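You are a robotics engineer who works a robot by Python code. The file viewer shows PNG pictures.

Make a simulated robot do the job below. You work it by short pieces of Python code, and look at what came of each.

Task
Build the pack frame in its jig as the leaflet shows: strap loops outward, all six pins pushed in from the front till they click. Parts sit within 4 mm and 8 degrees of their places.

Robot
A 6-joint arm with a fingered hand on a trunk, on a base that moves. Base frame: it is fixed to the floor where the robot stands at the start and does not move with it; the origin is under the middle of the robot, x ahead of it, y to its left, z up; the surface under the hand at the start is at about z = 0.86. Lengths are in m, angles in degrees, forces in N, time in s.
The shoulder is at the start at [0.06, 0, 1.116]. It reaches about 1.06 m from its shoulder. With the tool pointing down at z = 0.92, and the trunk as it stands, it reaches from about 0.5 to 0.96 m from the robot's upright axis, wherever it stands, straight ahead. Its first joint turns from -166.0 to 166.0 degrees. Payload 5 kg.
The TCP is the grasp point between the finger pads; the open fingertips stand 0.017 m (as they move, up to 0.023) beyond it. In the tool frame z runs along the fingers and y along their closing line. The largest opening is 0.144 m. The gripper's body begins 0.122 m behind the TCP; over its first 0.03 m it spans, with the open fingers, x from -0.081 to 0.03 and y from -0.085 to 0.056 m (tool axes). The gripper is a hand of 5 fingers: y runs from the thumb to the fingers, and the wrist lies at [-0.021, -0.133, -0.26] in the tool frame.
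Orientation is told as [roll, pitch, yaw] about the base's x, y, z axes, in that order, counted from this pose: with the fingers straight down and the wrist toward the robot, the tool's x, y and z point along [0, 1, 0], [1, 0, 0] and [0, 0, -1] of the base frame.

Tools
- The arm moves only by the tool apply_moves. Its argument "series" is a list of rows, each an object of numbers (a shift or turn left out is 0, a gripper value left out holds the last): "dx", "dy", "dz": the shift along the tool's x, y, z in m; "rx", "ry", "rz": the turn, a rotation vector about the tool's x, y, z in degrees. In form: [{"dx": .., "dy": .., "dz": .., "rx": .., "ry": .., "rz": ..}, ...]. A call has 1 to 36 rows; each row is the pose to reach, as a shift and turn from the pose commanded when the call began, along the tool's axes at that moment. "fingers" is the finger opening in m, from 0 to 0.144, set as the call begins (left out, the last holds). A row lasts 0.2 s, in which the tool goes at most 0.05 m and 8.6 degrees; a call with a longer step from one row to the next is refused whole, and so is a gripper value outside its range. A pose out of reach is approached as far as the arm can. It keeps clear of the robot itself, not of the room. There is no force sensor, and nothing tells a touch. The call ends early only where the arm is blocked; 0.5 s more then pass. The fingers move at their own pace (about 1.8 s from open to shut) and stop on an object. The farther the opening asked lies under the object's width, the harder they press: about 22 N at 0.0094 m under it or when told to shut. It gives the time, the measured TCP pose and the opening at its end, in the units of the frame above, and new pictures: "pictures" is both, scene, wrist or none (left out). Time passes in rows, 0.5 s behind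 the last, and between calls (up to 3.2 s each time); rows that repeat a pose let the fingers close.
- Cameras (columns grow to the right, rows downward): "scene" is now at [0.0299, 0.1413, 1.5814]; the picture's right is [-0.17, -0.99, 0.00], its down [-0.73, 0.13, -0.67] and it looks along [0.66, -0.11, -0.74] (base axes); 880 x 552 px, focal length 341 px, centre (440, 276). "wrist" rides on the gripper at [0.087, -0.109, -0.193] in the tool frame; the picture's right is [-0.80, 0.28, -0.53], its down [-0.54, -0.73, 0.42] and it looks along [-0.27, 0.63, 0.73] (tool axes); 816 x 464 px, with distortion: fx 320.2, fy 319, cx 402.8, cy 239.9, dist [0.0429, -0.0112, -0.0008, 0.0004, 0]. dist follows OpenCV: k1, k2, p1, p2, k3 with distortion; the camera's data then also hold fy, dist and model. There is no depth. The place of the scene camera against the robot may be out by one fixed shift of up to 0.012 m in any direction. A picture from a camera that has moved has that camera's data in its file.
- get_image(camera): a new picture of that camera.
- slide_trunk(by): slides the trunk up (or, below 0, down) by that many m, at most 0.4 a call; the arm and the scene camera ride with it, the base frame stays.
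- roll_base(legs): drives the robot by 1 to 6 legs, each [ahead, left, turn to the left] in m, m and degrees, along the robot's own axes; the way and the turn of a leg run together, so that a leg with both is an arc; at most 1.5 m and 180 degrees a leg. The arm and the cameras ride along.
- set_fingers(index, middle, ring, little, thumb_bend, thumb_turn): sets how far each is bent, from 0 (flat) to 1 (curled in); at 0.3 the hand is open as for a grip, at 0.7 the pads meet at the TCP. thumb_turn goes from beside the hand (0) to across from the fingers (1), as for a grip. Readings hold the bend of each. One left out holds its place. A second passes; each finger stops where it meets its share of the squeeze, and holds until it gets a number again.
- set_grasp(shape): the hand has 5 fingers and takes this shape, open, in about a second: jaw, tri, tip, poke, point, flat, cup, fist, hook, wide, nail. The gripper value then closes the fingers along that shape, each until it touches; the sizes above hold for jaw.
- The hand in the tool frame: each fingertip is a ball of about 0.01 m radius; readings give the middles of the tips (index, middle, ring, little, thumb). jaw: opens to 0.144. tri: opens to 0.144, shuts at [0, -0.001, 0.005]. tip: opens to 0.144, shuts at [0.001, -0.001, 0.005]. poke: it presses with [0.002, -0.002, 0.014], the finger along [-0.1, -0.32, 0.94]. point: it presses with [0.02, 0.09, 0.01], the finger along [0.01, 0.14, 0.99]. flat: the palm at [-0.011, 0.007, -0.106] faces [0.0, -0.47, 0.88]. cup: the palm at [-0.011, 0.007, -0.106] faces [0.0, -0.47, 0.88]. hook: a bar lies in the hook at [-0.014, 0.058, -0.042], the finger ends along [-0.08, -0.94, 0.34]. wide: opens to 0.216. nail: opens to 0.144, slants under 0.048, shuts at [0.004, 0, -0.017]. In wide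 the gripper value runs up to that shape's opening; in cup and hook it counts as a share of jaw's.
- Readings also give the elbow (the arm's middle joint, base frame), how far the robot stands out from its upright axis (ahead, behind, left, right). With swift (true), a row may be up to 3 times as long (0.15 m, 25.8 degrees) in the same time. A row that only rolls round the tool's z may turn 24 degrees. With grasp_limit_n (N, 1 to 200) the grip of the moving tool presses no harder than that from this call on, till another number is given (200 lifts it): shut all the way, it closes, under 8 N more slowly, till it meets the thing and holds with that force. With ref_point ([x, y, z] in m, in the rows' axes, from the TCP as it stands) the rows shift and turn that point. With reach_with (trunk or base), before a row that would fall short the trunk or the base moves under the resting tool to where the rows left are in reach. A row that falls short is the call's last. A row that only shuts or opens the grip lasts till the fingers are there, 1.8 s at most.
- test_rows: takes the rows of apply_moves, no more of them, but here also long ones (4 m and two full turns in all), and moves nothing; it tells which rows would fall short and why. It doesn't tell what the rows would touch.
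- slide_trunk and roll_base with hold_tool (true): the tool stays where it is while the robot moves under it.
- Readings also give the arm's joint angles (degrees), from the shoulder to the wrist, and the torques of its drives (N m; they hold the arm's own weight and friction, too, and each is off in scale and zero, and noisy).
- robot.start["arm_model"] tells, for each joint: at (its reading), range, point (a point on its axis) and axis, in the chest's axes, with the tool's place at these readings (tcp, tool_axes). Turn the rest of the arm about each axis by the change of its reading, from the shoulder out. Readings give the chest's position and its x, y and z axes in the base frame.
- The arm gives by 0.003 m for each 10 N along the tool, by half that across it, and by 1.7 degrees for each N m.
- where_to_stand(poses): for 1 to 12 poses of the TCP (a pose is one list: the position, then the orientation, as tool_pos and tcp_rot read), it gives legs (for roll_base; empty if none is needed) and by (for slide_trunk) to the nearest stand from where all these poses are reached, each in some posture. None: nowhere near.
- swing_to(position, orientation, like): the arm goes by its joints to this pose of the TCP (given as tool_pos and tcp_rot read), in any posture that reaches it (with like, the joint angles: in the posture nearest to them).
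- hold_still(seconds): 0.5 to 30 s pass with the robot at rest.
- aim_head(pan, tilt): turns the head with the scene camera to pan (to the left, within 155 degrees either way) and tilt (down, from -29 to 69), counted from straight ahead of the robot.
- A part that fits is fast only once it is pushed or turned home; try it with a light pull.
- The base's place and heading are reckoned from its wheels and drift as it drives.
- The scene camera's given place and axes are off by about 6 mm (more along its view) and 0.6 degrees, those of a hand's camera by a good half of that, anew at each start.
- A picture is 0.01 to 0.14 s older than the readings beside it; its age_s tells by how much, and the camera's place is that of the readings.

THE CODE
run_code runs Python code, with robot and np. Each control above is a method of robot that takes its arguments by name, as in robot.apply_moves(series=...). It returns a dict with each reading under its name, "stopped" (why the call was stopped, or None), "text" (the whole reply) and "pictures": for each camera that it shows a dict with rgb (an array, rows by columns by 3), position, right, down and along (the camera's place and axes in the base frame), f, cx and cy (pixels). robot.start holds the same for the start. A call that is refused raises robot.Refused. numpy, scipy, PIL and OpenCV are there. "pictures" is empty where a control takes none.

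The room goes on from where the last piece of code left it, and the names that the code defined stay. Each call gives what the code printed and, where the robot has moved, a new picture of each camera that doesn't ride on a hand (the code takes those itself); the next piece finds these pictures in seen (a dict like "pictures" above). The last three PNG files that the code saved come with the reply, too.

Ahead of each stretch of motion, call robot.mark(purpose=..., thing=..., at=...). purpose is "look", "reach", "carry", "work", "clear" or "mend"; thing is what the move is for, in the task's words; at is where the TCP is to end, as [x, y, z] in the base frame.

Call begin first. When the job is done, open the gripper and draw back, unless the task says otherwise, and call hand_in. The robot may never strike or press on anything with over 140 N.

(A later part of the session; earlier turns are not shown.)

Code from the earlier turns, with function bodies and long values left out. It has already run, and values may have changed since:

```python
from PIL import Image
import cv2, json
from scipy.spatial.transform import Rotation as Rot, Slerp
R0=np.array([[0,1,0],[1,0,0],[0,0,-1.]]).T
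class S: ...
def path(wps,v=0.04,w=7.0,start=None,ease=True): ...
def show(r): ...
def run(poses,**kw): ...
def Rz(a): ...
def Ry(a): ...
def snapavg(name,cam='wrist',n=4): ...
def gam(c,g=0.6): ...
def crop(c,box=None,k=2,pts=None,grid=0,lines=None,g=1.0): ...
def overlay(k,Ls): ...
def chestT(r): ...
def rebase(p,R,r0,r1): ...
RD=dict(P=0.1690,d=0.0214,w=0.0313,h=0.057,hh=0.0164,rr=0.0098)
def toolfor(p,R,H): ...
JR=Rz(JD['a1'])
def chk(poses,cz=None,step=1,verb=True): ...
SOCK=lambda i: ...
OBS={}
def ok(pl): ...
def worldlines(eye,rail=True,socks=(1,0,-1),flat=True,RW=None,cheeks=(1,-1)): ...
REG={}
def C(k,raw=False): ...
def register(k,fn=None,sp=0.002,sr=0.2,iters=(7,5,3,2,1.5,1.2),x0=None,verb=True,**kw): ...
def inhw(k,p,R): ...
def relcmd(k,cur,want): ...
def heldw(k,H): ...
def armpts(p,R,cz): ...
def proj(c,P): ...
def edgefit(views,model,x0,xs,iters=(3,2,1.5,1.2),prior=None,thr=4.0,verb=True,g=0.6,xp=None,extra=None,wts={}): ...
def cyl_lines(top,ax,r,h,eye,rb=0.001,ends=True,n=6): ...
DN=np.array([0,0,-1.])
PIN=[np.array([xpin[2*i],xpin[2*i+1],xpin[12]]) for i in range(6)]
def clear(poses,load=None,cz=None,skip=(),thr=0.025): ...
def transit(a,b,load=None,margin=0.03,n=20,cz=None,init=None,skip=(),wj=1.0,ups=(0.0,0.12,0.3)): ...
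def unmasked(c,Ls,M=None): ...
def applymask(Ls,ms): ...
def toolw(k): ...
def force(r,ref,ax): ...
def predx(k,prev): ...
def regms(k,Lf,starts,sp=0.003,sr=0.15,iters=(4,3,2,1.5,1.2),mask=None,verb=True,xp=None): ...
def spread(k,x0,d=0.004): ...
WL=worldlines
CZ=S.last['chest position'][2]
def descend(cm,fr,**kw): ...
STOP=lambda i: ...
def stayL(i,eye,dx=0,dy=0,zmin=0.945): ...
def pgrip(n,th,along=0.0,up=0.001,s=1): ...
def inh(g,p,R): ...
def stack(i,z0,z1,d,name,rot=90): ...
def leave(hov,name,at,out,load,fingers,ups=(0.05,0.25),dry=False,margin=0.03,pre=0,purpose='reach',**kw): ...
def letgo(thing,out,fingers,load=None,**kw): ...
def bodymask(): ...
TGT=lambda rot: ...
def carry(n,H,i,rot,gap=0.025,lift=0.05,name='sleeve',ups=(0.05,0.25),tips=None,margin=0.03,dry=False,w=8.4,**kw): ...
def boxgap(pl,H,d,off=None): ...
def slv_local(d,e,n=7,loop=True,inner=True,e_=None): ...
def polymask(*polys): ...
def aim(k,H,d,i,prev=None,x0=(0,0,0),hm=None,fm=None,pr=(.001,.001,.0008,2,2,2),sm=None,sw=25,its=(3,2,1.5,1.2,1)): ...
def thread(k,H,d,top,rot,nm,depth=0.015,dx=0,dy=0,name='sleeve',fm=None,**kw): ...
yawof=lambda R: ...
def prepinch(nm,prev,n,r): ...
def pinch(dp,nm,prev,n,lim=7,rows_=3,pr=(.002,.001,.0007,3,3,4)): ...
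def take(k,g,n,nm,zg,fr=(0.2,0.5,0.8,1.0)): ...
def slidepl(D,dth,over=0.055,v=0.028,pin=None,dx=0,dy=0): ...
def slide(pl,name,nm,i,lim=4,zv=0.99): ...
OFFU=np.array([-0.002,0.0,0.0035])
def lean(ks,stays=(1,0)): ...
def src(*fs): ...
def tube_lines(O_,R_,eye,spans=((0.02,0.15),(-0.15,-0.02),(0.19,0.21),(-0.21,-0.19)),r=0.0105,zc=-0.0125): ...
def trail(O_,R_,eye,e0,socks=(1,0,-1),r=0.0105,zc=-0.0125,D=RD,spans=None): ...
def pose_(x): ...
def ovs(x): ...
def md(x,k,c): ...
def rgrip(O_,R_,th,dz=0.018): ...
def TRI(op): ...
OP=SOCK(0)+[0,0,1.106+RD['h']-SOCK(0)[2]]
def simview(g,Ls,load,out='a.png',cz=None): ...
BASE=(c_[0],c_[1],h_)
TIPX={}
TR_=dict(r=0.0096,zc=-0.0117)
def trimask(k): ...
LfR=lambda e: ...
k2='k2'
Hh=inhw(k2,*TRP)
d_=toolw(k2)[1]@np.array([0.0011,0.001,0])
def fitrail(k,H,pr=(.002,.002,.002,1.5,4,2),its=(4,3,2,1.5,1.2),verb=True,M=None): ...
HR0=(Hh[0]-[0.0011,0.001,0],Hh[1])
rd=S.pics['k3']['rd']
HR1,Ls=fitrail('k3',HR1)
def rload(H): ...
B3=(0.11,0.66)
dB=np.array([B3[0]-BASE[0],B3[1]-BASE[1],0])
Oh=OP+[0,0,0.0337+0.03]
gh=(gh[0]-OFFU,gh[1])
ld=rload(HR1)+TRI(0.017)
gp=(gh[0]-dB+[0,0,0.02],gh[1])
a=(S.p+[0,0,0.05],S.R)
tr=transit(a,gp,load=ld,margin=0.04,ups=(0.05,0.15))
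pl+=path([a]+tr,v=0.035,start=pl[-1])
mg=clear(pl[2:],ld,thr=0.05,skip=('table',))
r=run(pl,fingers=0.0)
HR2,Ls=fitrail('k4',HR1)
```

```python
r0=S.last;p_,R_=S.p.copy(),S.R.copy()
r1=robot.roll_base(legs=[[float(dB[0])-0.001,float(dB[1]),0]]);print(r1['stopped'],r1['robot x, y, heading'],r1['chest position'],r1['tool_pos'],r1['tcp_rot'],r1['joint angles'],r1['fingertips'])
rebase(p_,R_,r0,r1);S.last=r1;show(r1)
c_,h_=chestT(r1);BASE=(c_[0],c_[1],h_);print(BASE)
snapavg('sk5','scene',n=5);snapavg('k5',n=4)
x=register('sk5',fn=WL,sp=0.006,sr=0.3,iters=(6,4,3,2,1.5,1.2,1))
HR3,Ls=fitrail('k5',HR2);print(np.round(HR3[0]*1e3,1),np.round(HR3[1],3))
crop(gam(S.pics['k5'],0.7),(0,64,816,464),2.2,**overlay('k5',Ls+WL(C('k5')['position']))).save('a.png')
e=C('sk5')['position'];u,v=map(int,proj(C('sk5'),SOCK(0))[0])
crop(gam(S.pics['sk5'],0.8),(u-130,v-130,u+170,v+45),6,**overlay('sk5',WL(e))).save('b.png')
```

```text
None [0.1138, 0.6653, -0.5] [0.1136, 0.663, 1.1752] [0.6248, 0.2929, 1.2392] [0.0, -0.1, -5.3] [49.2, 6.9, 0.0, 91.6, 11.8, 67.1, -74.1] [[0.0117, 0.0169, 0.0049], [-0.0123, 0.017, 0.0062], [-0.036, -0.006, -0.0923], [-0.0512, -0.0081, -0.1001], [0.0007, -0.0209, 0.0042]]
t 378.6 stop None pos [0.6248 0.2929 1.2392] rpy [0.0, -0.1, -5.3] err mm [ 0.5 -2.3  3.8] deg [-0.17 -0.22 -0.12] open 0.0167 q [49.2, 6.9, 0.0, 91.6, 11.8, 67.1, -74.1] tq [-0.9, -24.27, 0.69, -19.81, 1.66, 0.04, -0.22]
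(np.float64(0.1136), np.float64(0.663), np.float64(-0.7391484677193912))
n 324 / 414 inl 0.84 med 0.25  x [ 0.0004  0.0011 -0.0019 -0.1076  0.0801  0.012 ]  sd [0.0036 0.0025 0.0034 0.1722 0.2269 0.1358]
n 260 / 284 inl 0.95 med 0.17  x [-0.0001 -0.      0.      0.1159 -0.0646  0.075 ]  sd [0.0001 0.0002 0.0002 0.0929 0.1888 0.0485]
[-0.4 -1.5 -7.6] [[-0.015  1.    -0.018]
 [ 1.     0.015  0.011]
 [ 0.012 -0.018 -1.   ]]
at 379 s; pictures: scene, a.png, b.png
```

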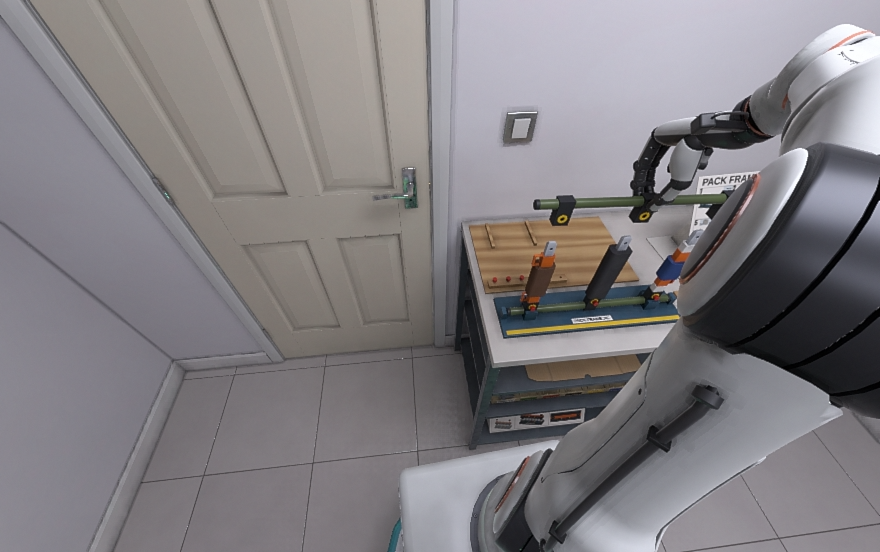

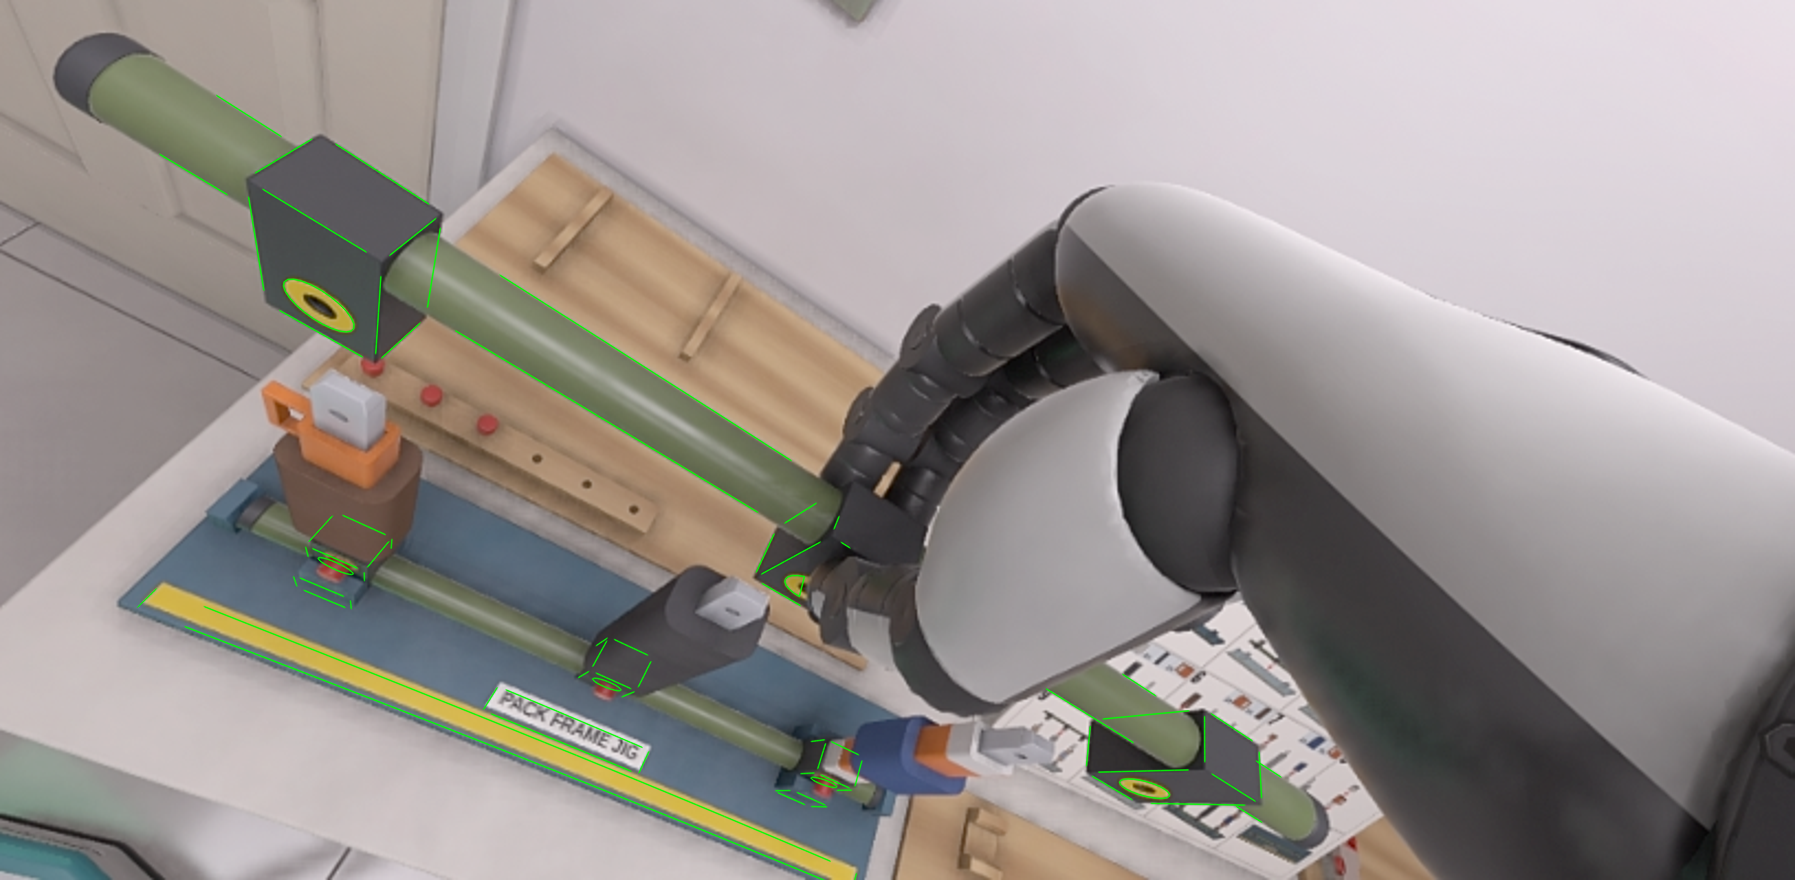

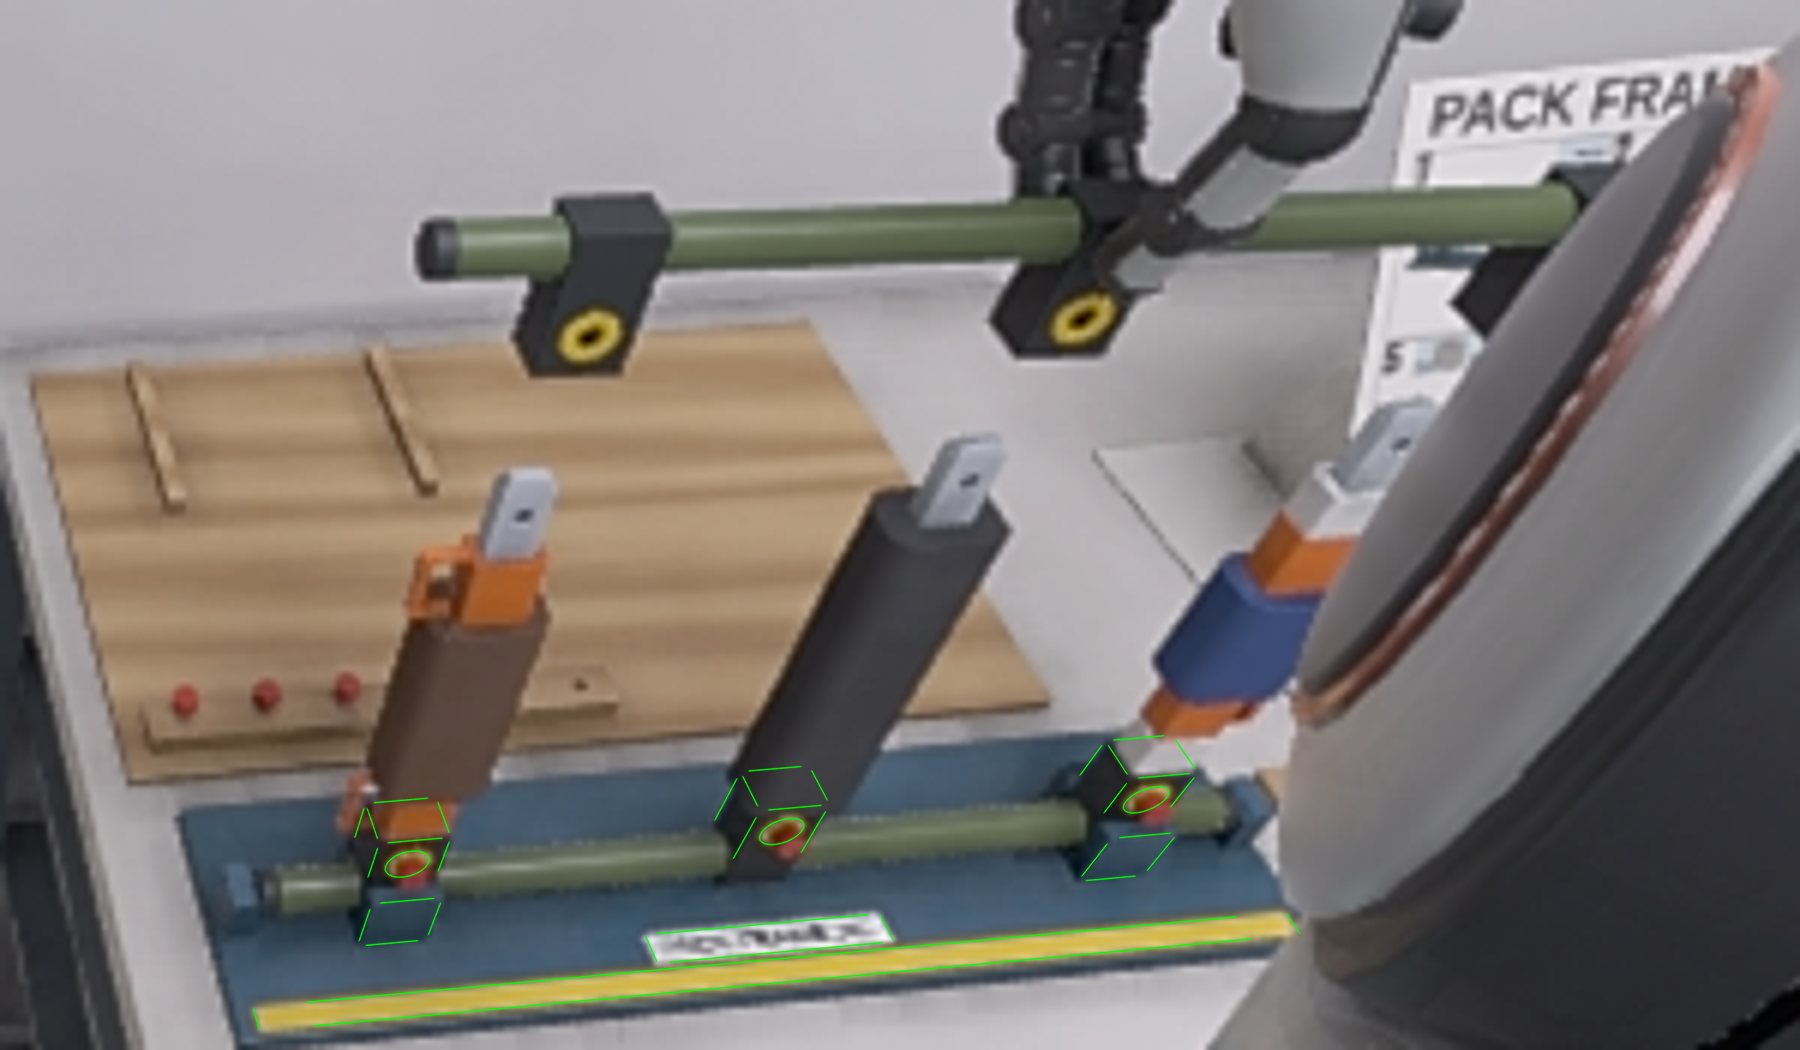

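```python
def railmask(k,H):
    M=trimask(k);p,R=heldw(k,H);c=C(k)
    for i in(1,0,-1):
        V=np.array([[a*RD['d']/2,i*0.169+b*RD['w']/2,z] for a in(1,-1) for b in(1,-1) for z in(0,-RD['h'])])
        cv2.fillConvexPoly(M,cv2.convexHull(np.round(proj(c,p+V@R.T)).astype(np.int32)),1)
    V=np.array([[a*0.01,y,-0.0117+b*0.01] for a in(1,-1) for b in(1,-1) for y in(-0.228,0.228)])
    cv2.fillConvexPoly(M,cv2.convexHull(np.round(proj(c,p+V@R.T)).astype(np.int32)),1);return M
def pinsL(e): return sum([cyl_lines(PIN[j],DN,0.0063,0.0103,e) for j in range(3) if 'pin%d'%j in OBS],[])
def armmask(ks):
    c=C(ks);rd=S.pics[ks]['rd'];im=S.pics[ks]['rgb'];M=np.zeros(im.shape[:2],np.uint8);A_,ra,d=armpts(S.pics[ks]['cp'],S.pics[ks]['cR'],CZ)
    for p_,rr in zip(A_,ra):
        z=(p_-c['position'])@c['along']
        if z>0.03: u,v=proj(c,p_)[0];cv2.circle(M,(int(u),int(v)),int(341*rr*1.15/z),1,-1)
    return M
def railaim(k,H,prev=None,x0=(0.002,0.003,0),Ms=None,fit=True):
    ks='s'+k;register(ks,fn=lambda e:worldlines(e,socks=(1,0),cheeks=(1,)),sp=0.003,sr=0.15,iters=(3,2,1.5,1.2,1),verb=False);REG.pop(k,None)
    H,L=fitrail(k,H,verb=False);M=railmask(k,H);x0=predx(k,prev)[:3] if prev else np.array(x0)
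    regms(k,lambda e:WL(e)+pinsL(e),spread(k,x0),sp=0.002 if prev else 0.004,sr=0.2,xp=x0,mask=M,iters=(5,3,2,1.5,1.2))
    p,R=heldw(k,H);out={};Lw=applymask(trail(p,R,C(k)['position'],R.T@(C(k)['position']-p),**TR_),unmasked(C(k),trail(p,R,C(k)['position'],R.T@(C(k)['position']-p),**TR_),trimask(k)));es=C(ks)['position'];Lsn=trail(p,R,es,R.T@(es-p),**TR_)
    for i in(1,0,-1):
        x=TIPX[i][:2]
        if fit:
            mw=unmasked(C(k),stayL(i,C(k)['position'],zmin=1.108),M);kk=[k,ks] if i>=0 else [k]
            md=lambda x,k_,c:applymask(stayL(i,c['position'],*x,zmin=1.108),mw) if k_==k else stayL(i,c['position'],*x,zmin=1.108)
            x=edgefit(kk,md,TIPX[i][:2],[.001,.001],iters=(2,1.5,1.2,1),prior=[.002,.0015],g=0.9,thr=3,verb=False);Lw+=md(x,k,C(k));Lsn+=md(x,ks,C(ks))
        out[i]=STOP(i)+JR@[x[0],x[1],0];m_=p+R@[0,i*0.169,-RD['h']]
        print(i,'tip',np.round(x*1e3,1),'mouth vs tip (back,left,up)',np.round(JR.T@(m_-out[i])*1e3,1))
    print('rail rot',np.round(Rot.from_matrix(JR.T@R).as_rotvec(degrees=True),2),'H',np.round(H[0]*1e3,1),np.round(Rot.from_matrix(H[1]@R0).as_rotvec(degrees=True),2))
    ims=[]
    for i in(1,0,-1):
        u,v=map(int,proj(C(k),(out[i]+p+R@[0,i*0.169,-RD['h']])/2)[0]);w=60 if i==1 else 43;ims.append(np.array(crop(gam(S.pics[k],0.7),(u-w,v-w,u+w,v+w),300/w,**overlay(k,Lw)))[:598,:598])
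    u,v=map(int,proj(C(ks),STOP(0))[0]);b=np.array(crop(gam(S.pics[ks],0.7),(u-100,v-50,u+100,v+22),9,**overlay(ks,Lsn)))[:,:1794]
    Image.fromarray(np.vstack([np.hstack(ims),b])).save('a.png');return H,out
HR4,tips=railaim('k5',HR3)
```

```text
k5 scores [16.9 16.8 16.8 16.8 10.1] x [-1.7   0.93  0.14 -0.08  0.13  0.13]
1 tip [-0.1 -1.6] mouth vs tip (back,left,up) [ 2.6  0.2 52.3]
0 tip [ 0.7 -1.2] mouth vs tip (back,left,up) [-2.7 -0.1 49.1]
-1 tip [ 2.7 -1.2] mouth vs tip (back,left,up) [-9.1 -0.  45.9]
rail rot [ 1.09  0.77 -1.5 ] H [-0.4 -1.5 -7.6] [0.63 1.02 0.87]
at 379 s; pictures: a.png
```

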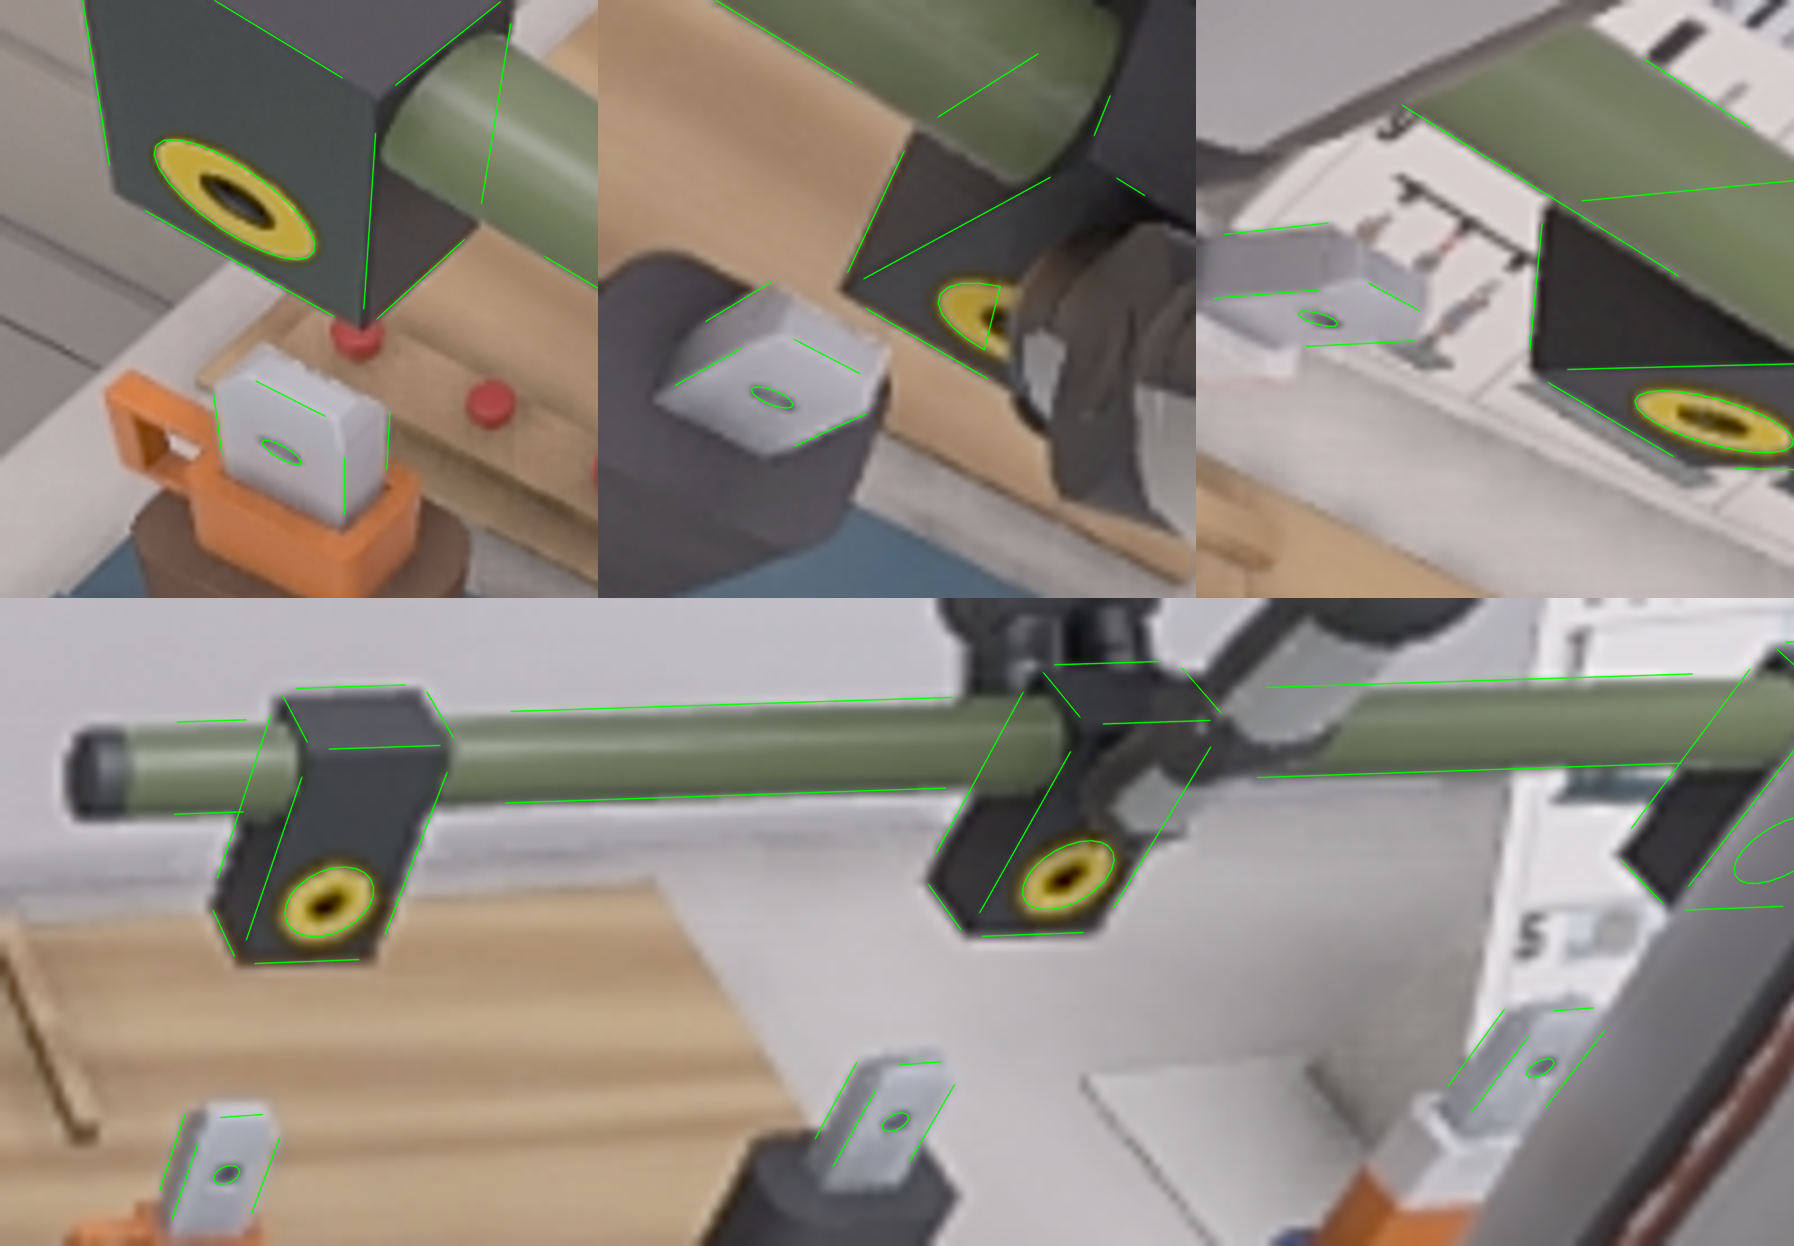

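```python
def railwant(tips,gap):
    c_=np.mean([tips[i] for i in tips],0);d=JR.T@(tips[1]-tips[-1]);return c_+[0,0,gap+RD['h']],JR@Rz(np.degrees(np.arctan2(-d[0],d[1])))
want=railwant(tips,0.008);cm=relcmd('k5',heldw('k5',HR4),want);print(np.round((cm[0]-S.p)*1e3,1),np.round(Rot.from_matrix(cm[1]@S.R.T).as_rotvec(degrees=True),2))
robot.mark(purpose='carry',thing='top rail',at=(cm[0]-[0,0,0.042]).tolist())
r=descend(cm,(0.15,0.45,0.75,0.93,1.0));ref=r
snapavg('k6',n=4);snapavg('sk6','scene',n=4);TIPX={i:np.r_[(JR.T@(tips[i]-STOP(i)))[:2],0] for i in tips}
HR5,tips2=railaim('k6',HR4,prev='k5')
```

```text
[  2.5   0.8 -41.1] [-1.15 -0.69  1.99]
t 379.9 stop None pos [0.6278 0.2938 1.1978] rpy [-0.8, -0.4, -3.6] err mm [ 1.  -2.1  3.4] deg [ 0.16  0.22 -0.42] open 0.0167 q [49.2, 7.6, 0.0, 96.7, 16.8, 61.2, -78.4] tq [-1.26, -25.31, -0.49, -19.44, 1.61, -0.06, -0.19]
k6 scores [16.3 16.3 16.3 16.3 16.3] x [-2.51 -0.59 -1.06  0.   -0.06  0.  ]
1 tip [-0.3 -1.2] mouth vs tip (back,left,up) [0.1 1.  8.6]
0 tip [ 0.2 -1.3] mouth vs tip (back,left,up) [0.2 1.1 7.7]
-1 tip [ 2.1 -1.7] mouth vs tip (back,left,up) [-1.1  1.4  6.7]
rail rot [0.32 0.02 0.18] H [-0.5 -1.6 -7.6] [0.55 0.98 1.  ]
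at 380 s; pictures: scene, a.png
```

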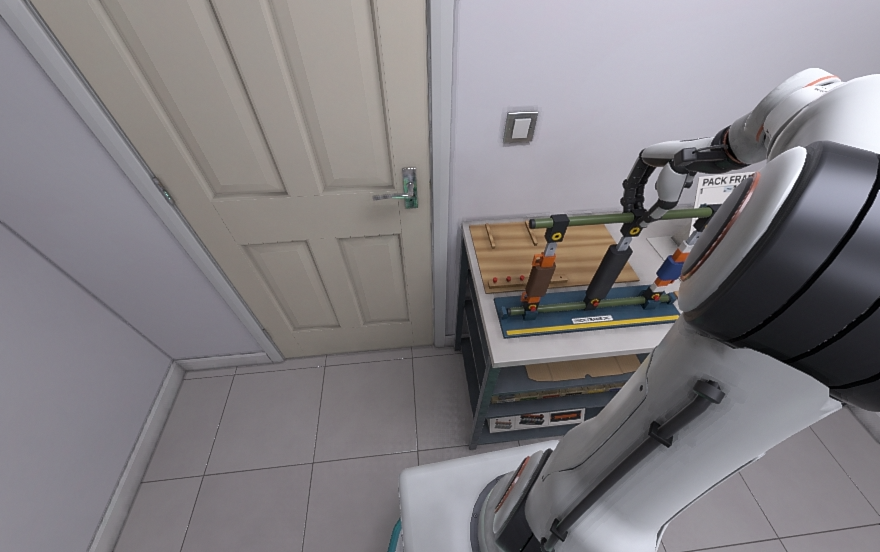

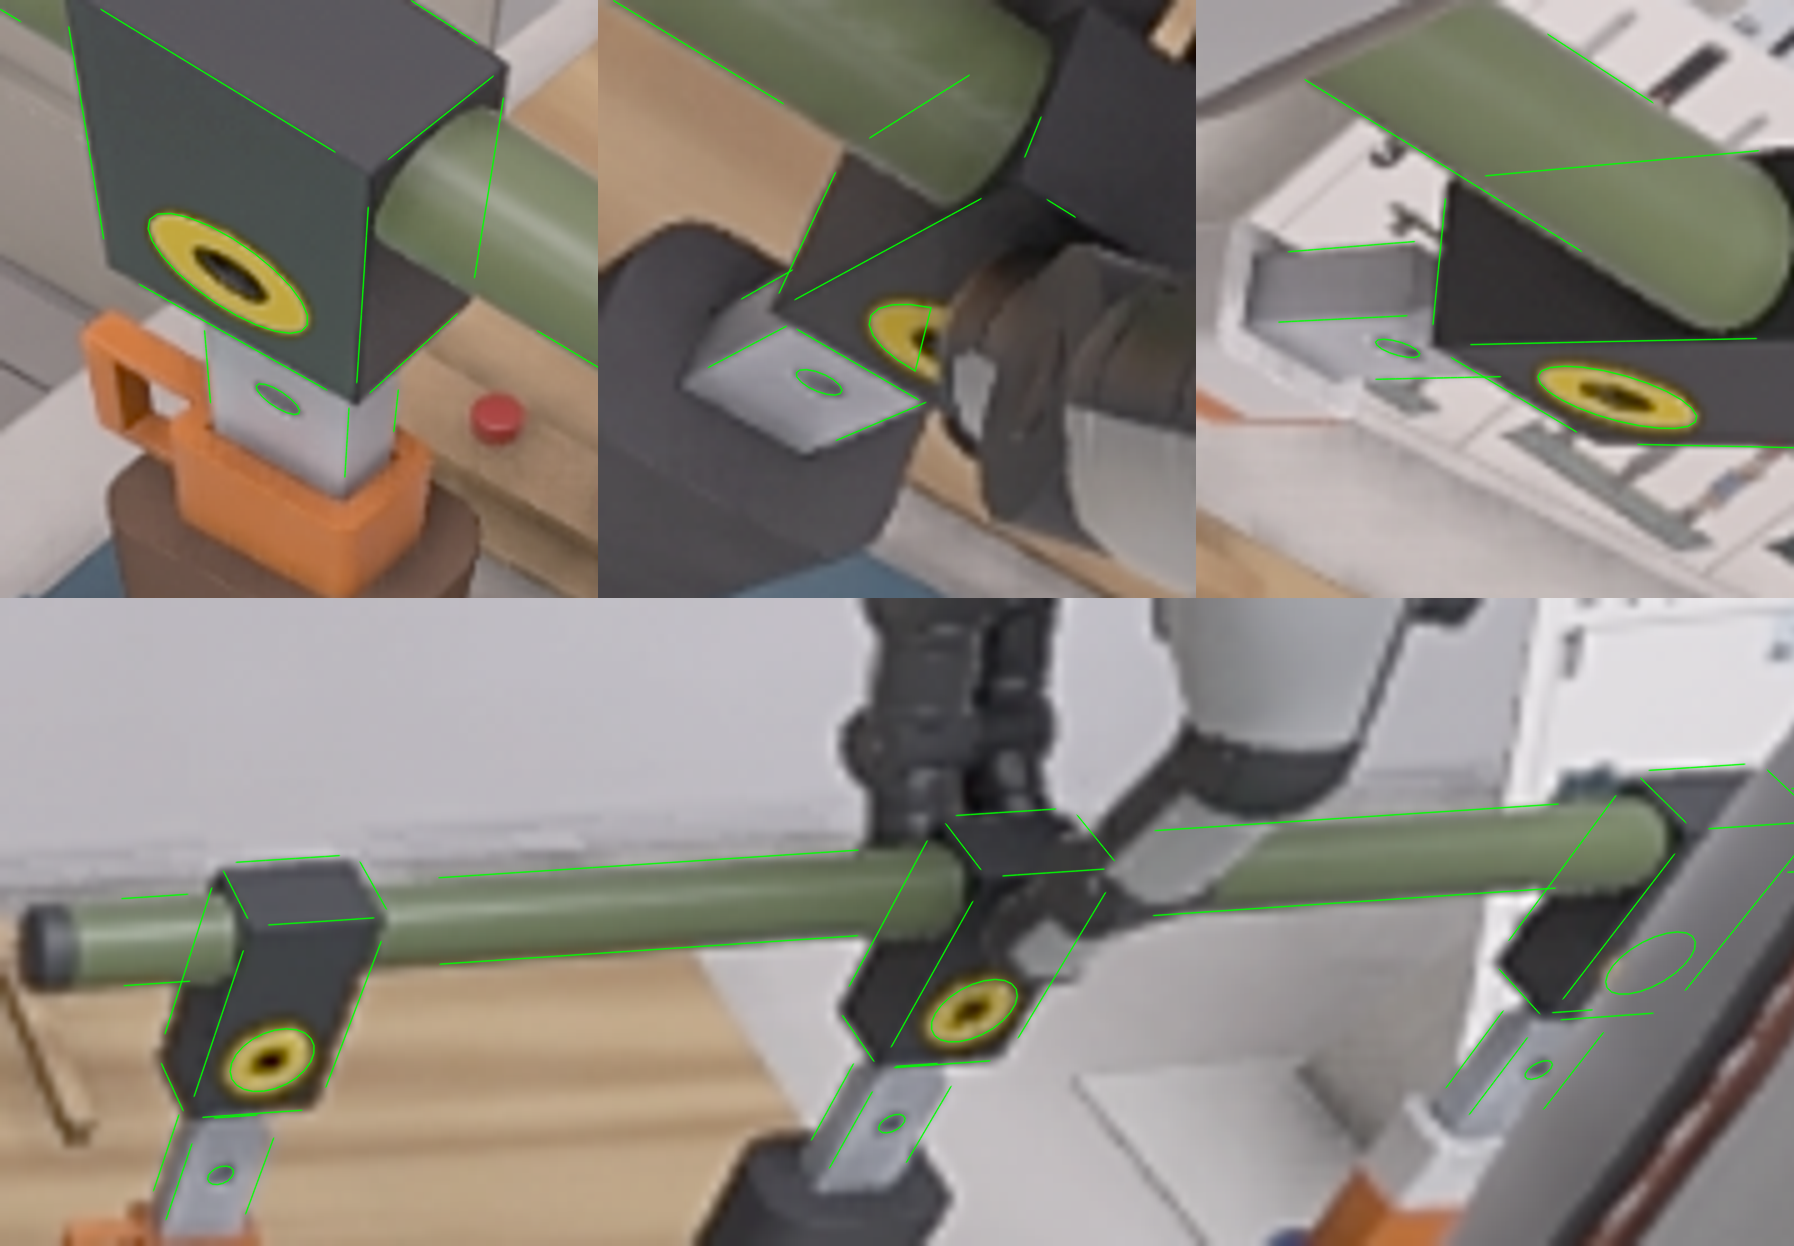

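```python
want=railwant(tips2,0.0077);cm=relcmd('k6',heldw('k6',HR5),want);print(np.round((cm[0]-S.p)*1e3,1),np.round(Rot.from_matrix(cm[1]@S.R.T).as_rotvec(degrees=True),2))
r=run([(cm[0]-[0,0,z],cm[1]) for z in(0.002,0.0055,0.009,0.0125,0.0165,0.0207)]);print('Fz',force(r,ref,np.array([0,0,1.]))[0].round(1),r['fingertips'])
snapavg('k7',n=3);snapavg('sk7','scene',n=3);TIPX={i:np.r_[(JR.T@(tips2[i]-STOP(i)))[:2],0] for i in tips}
HR6,_=railaim('k7',HR5,prev='k6',fit=False)
```

```text
[ 0.2 -0.9  0. ] [-0.32  0.01  0.23]
t 381.6 stop None pos [0.6286 0.2919 1.1768] rpy [-1.3, -0.9, -2.9] err mm [ 1.6 -3.2  3.1] deg [-0.05 -0.25  0.05] open 0.0164 q [49.4, 8.2, 0.0, 99.0, 19.5, 58.1, -80.7] tq [-0.84, -25.04, 0.68, -19.05, 1.48, -0.16, -0.02]
Fz -0.6 [[0.0117, 0.0169, 0.0049], [-0.0128, 0.0156, 0.0053], [-0.036, -0.006, -0.0923], [-0.0512, -0.0081, -0.1001], [0.0007, -0.0209, 0.0042]]
k7 scores [16.4 16.4 16.3 16.2 16.1] x [-0.53  0.98 -1.11  0.02  0.05  0.12]
1 tip [-0.3 -1.2] mouth vs tip (back,left,up) [  2.   -1.5 -14.7]
0 tip [ 0.2 -1.3] mouth vs tip (back,left,up) [  2.1  -1.4 -12.3]
-1 tip [ 2.1 -1.7] mouth vs tip (back,left,up) [ 0.8 -1.  -9.9]
rail rot [-0.81 -1.7   0.21] H [-0.5 -2.2 -7.5] [-0.8   0.43  1.51]
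at 382 s; pictures: scene, a.png
```

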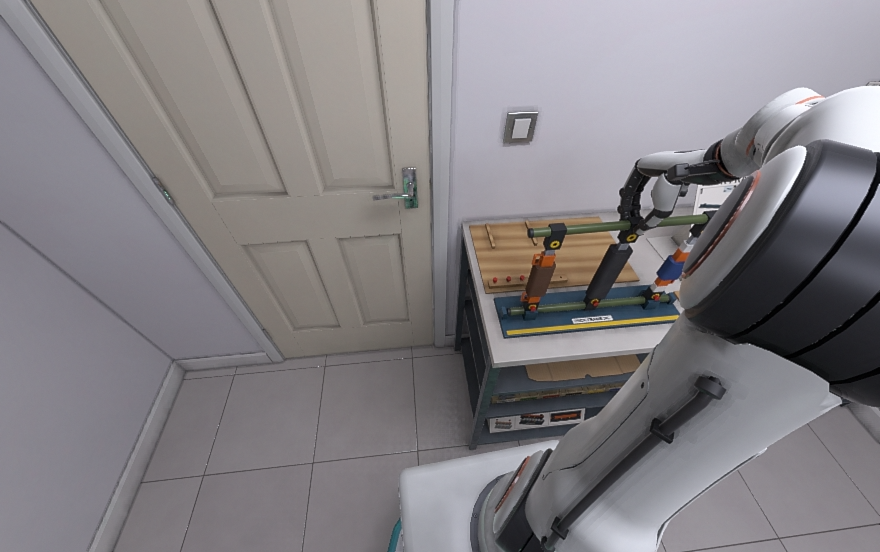

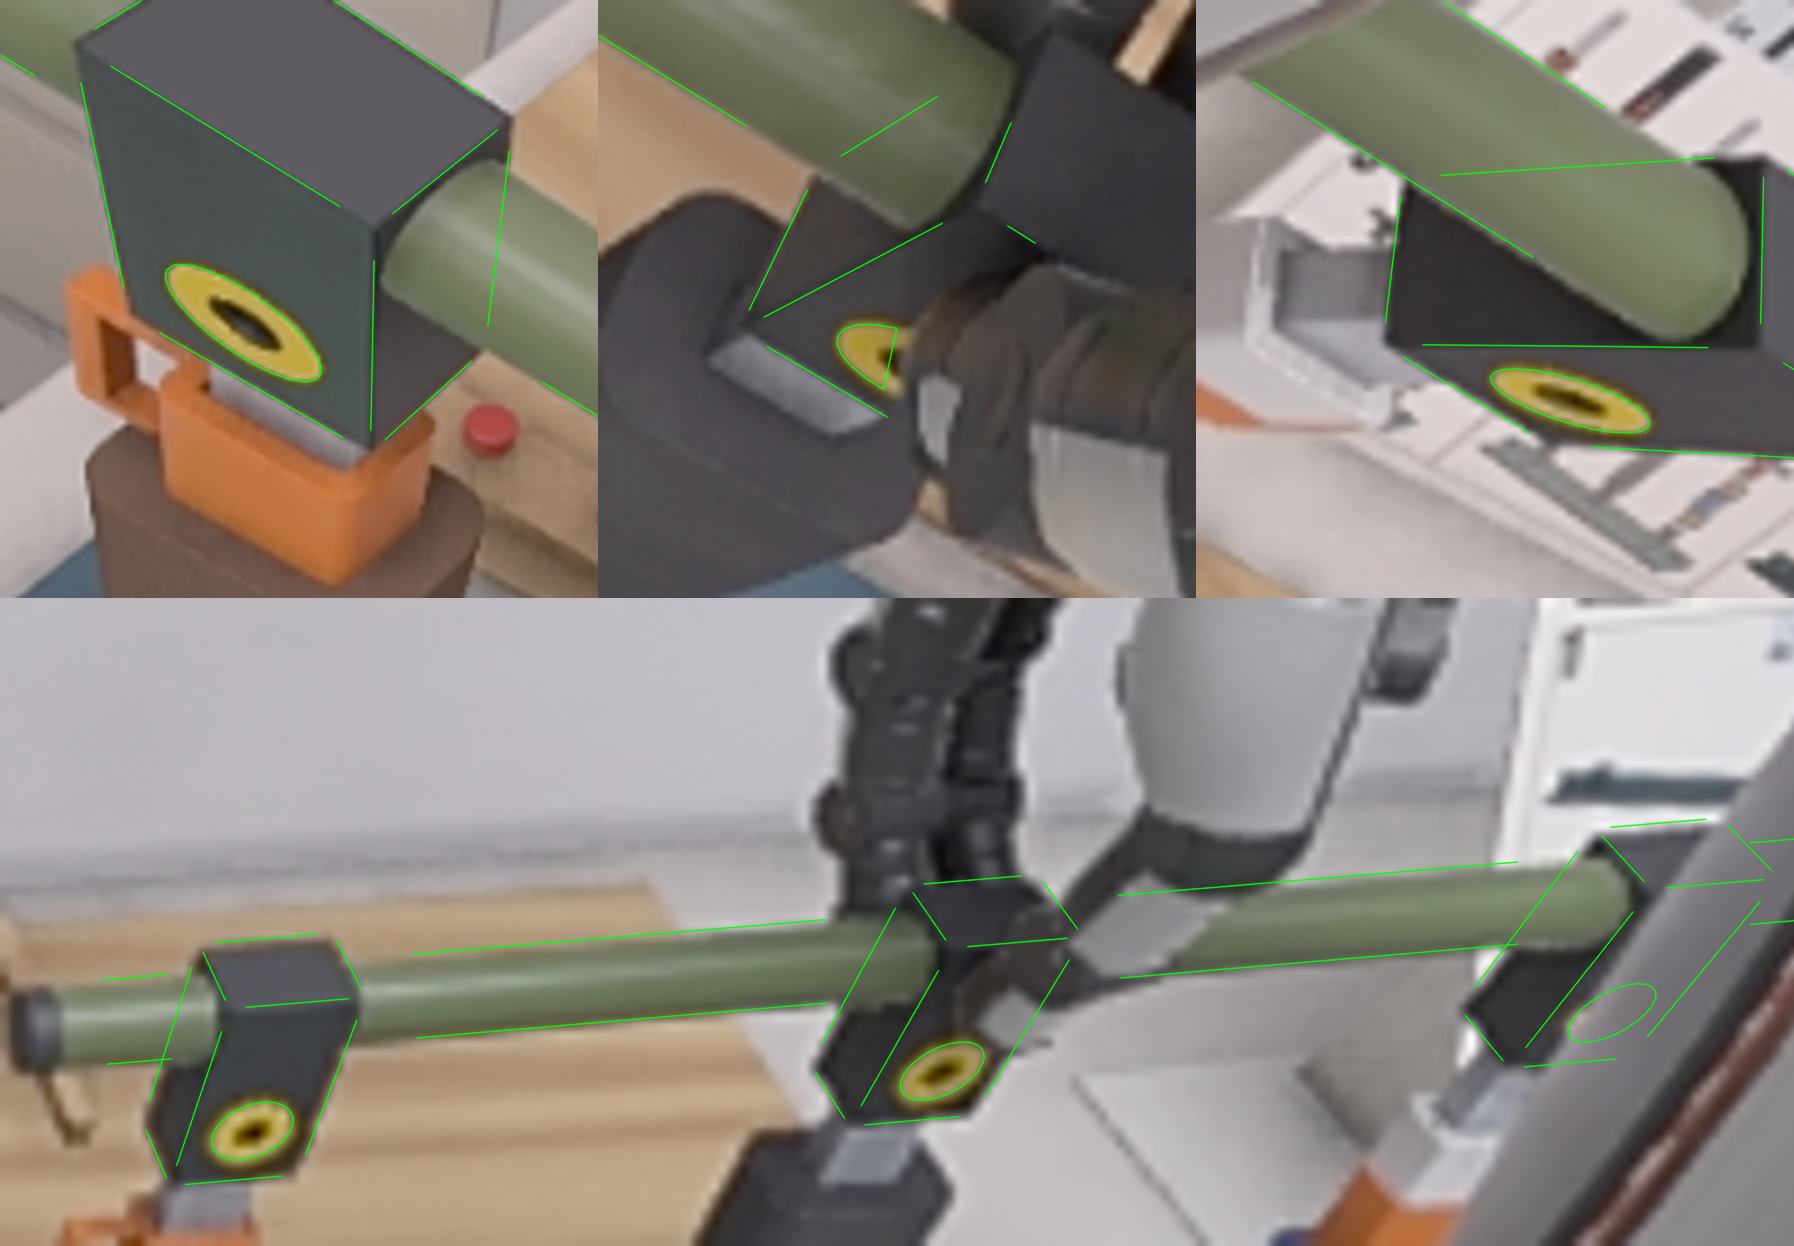

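```python
p,R=heldw('k7',HR6);m_=p-R[:,2]*RD['h'];Rw=JR@Rz(0.3)@Ry(-0.4)
want=(m_+JR@[-0.0007,0.0006,0]+Rw[:,2]*RD['h'],Rw);cm=relcmd('k7',(p,R),want);print(np.round((cm[0]-S.p)*1e3,1),np.round(Rot.from_matrix(cm[1]@S.R.T).as_rotvec(degrees=True),2))
robot.mark(purpose='work',thing='top rail',at=(cm[0]-[0,0,0.024]).tolist())
p0,R0c=S.p.copy(),S.R.copy();rv=Rot.from_matrix(R0c.T@cm[1]).as_rotvec()
r=run([(p0+(cm[0]-p0)*f-[0,0,z],R0c@Rot.from_rotvec(rv*f).as_matrix()) for z,f in zip((0.003,0.008,0.013,0.018,0.0215,0.024),(0.5,1,1,1,1,1))]);print('Fz',force(r,ref,np.array([0,0,1.]))[0].round(1),r['fingertips'])
snapavg('k8',n=3);snapavg('sk8','scene',n=3)
HR7,_=railaim('k8',HR6,prev='k7',fit=False)
```

```text
[ 0.5 -0.1 -0. ] [0.91 1.23 0.1 ]
t 383.3 stop None pos [0.6299 0.2925 1.1562] rpy [-0.8, 0.3, -3.1] err mm [ 2.5 -2.4  6.6] deg [-0.39 -0.31 -0.24] open 0.0159 q [49.0, 10.0, 0.0, 99.4, 19.6, 56.9, -80.3] tq [-1.13, -22.68, 0.23, -15.82, 0.76, -0.05, -0.24]
Fz -6.5 [[0.0117, 0.0169, 0.0049], [-0.0122, 0.0158, 0.0048], [-0.036, -0.006, -0.0923], [-0.0512, -0.0081, -0.1001], [0.0007, -0.0209, 0.0042]]
k8 scores [15.8 15.7 15.5 15.3 12.6] x [-2.96  0.41 -0.15  0.13 -0.12  0.13]
1 tip [-0.3 -1.2] mouth vs tip (back,left,up) [  2.   -0.6 -32.8]
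0 tip [ 0.2 -1.3] mouth vs tip (back,left,up) [  1.7  -0.5 -32.9]
-1 tip [ 2.1 -1.7] mouth vs tip (back,left,up) [  0.1  -0.2 -33.1]
rail rot [ 0.04 -0.27  0.06] H [-0.5 -2.1 -7.8] [-0.46  0.62  1.55]
at 383 s; pictures: scene, a.png
```

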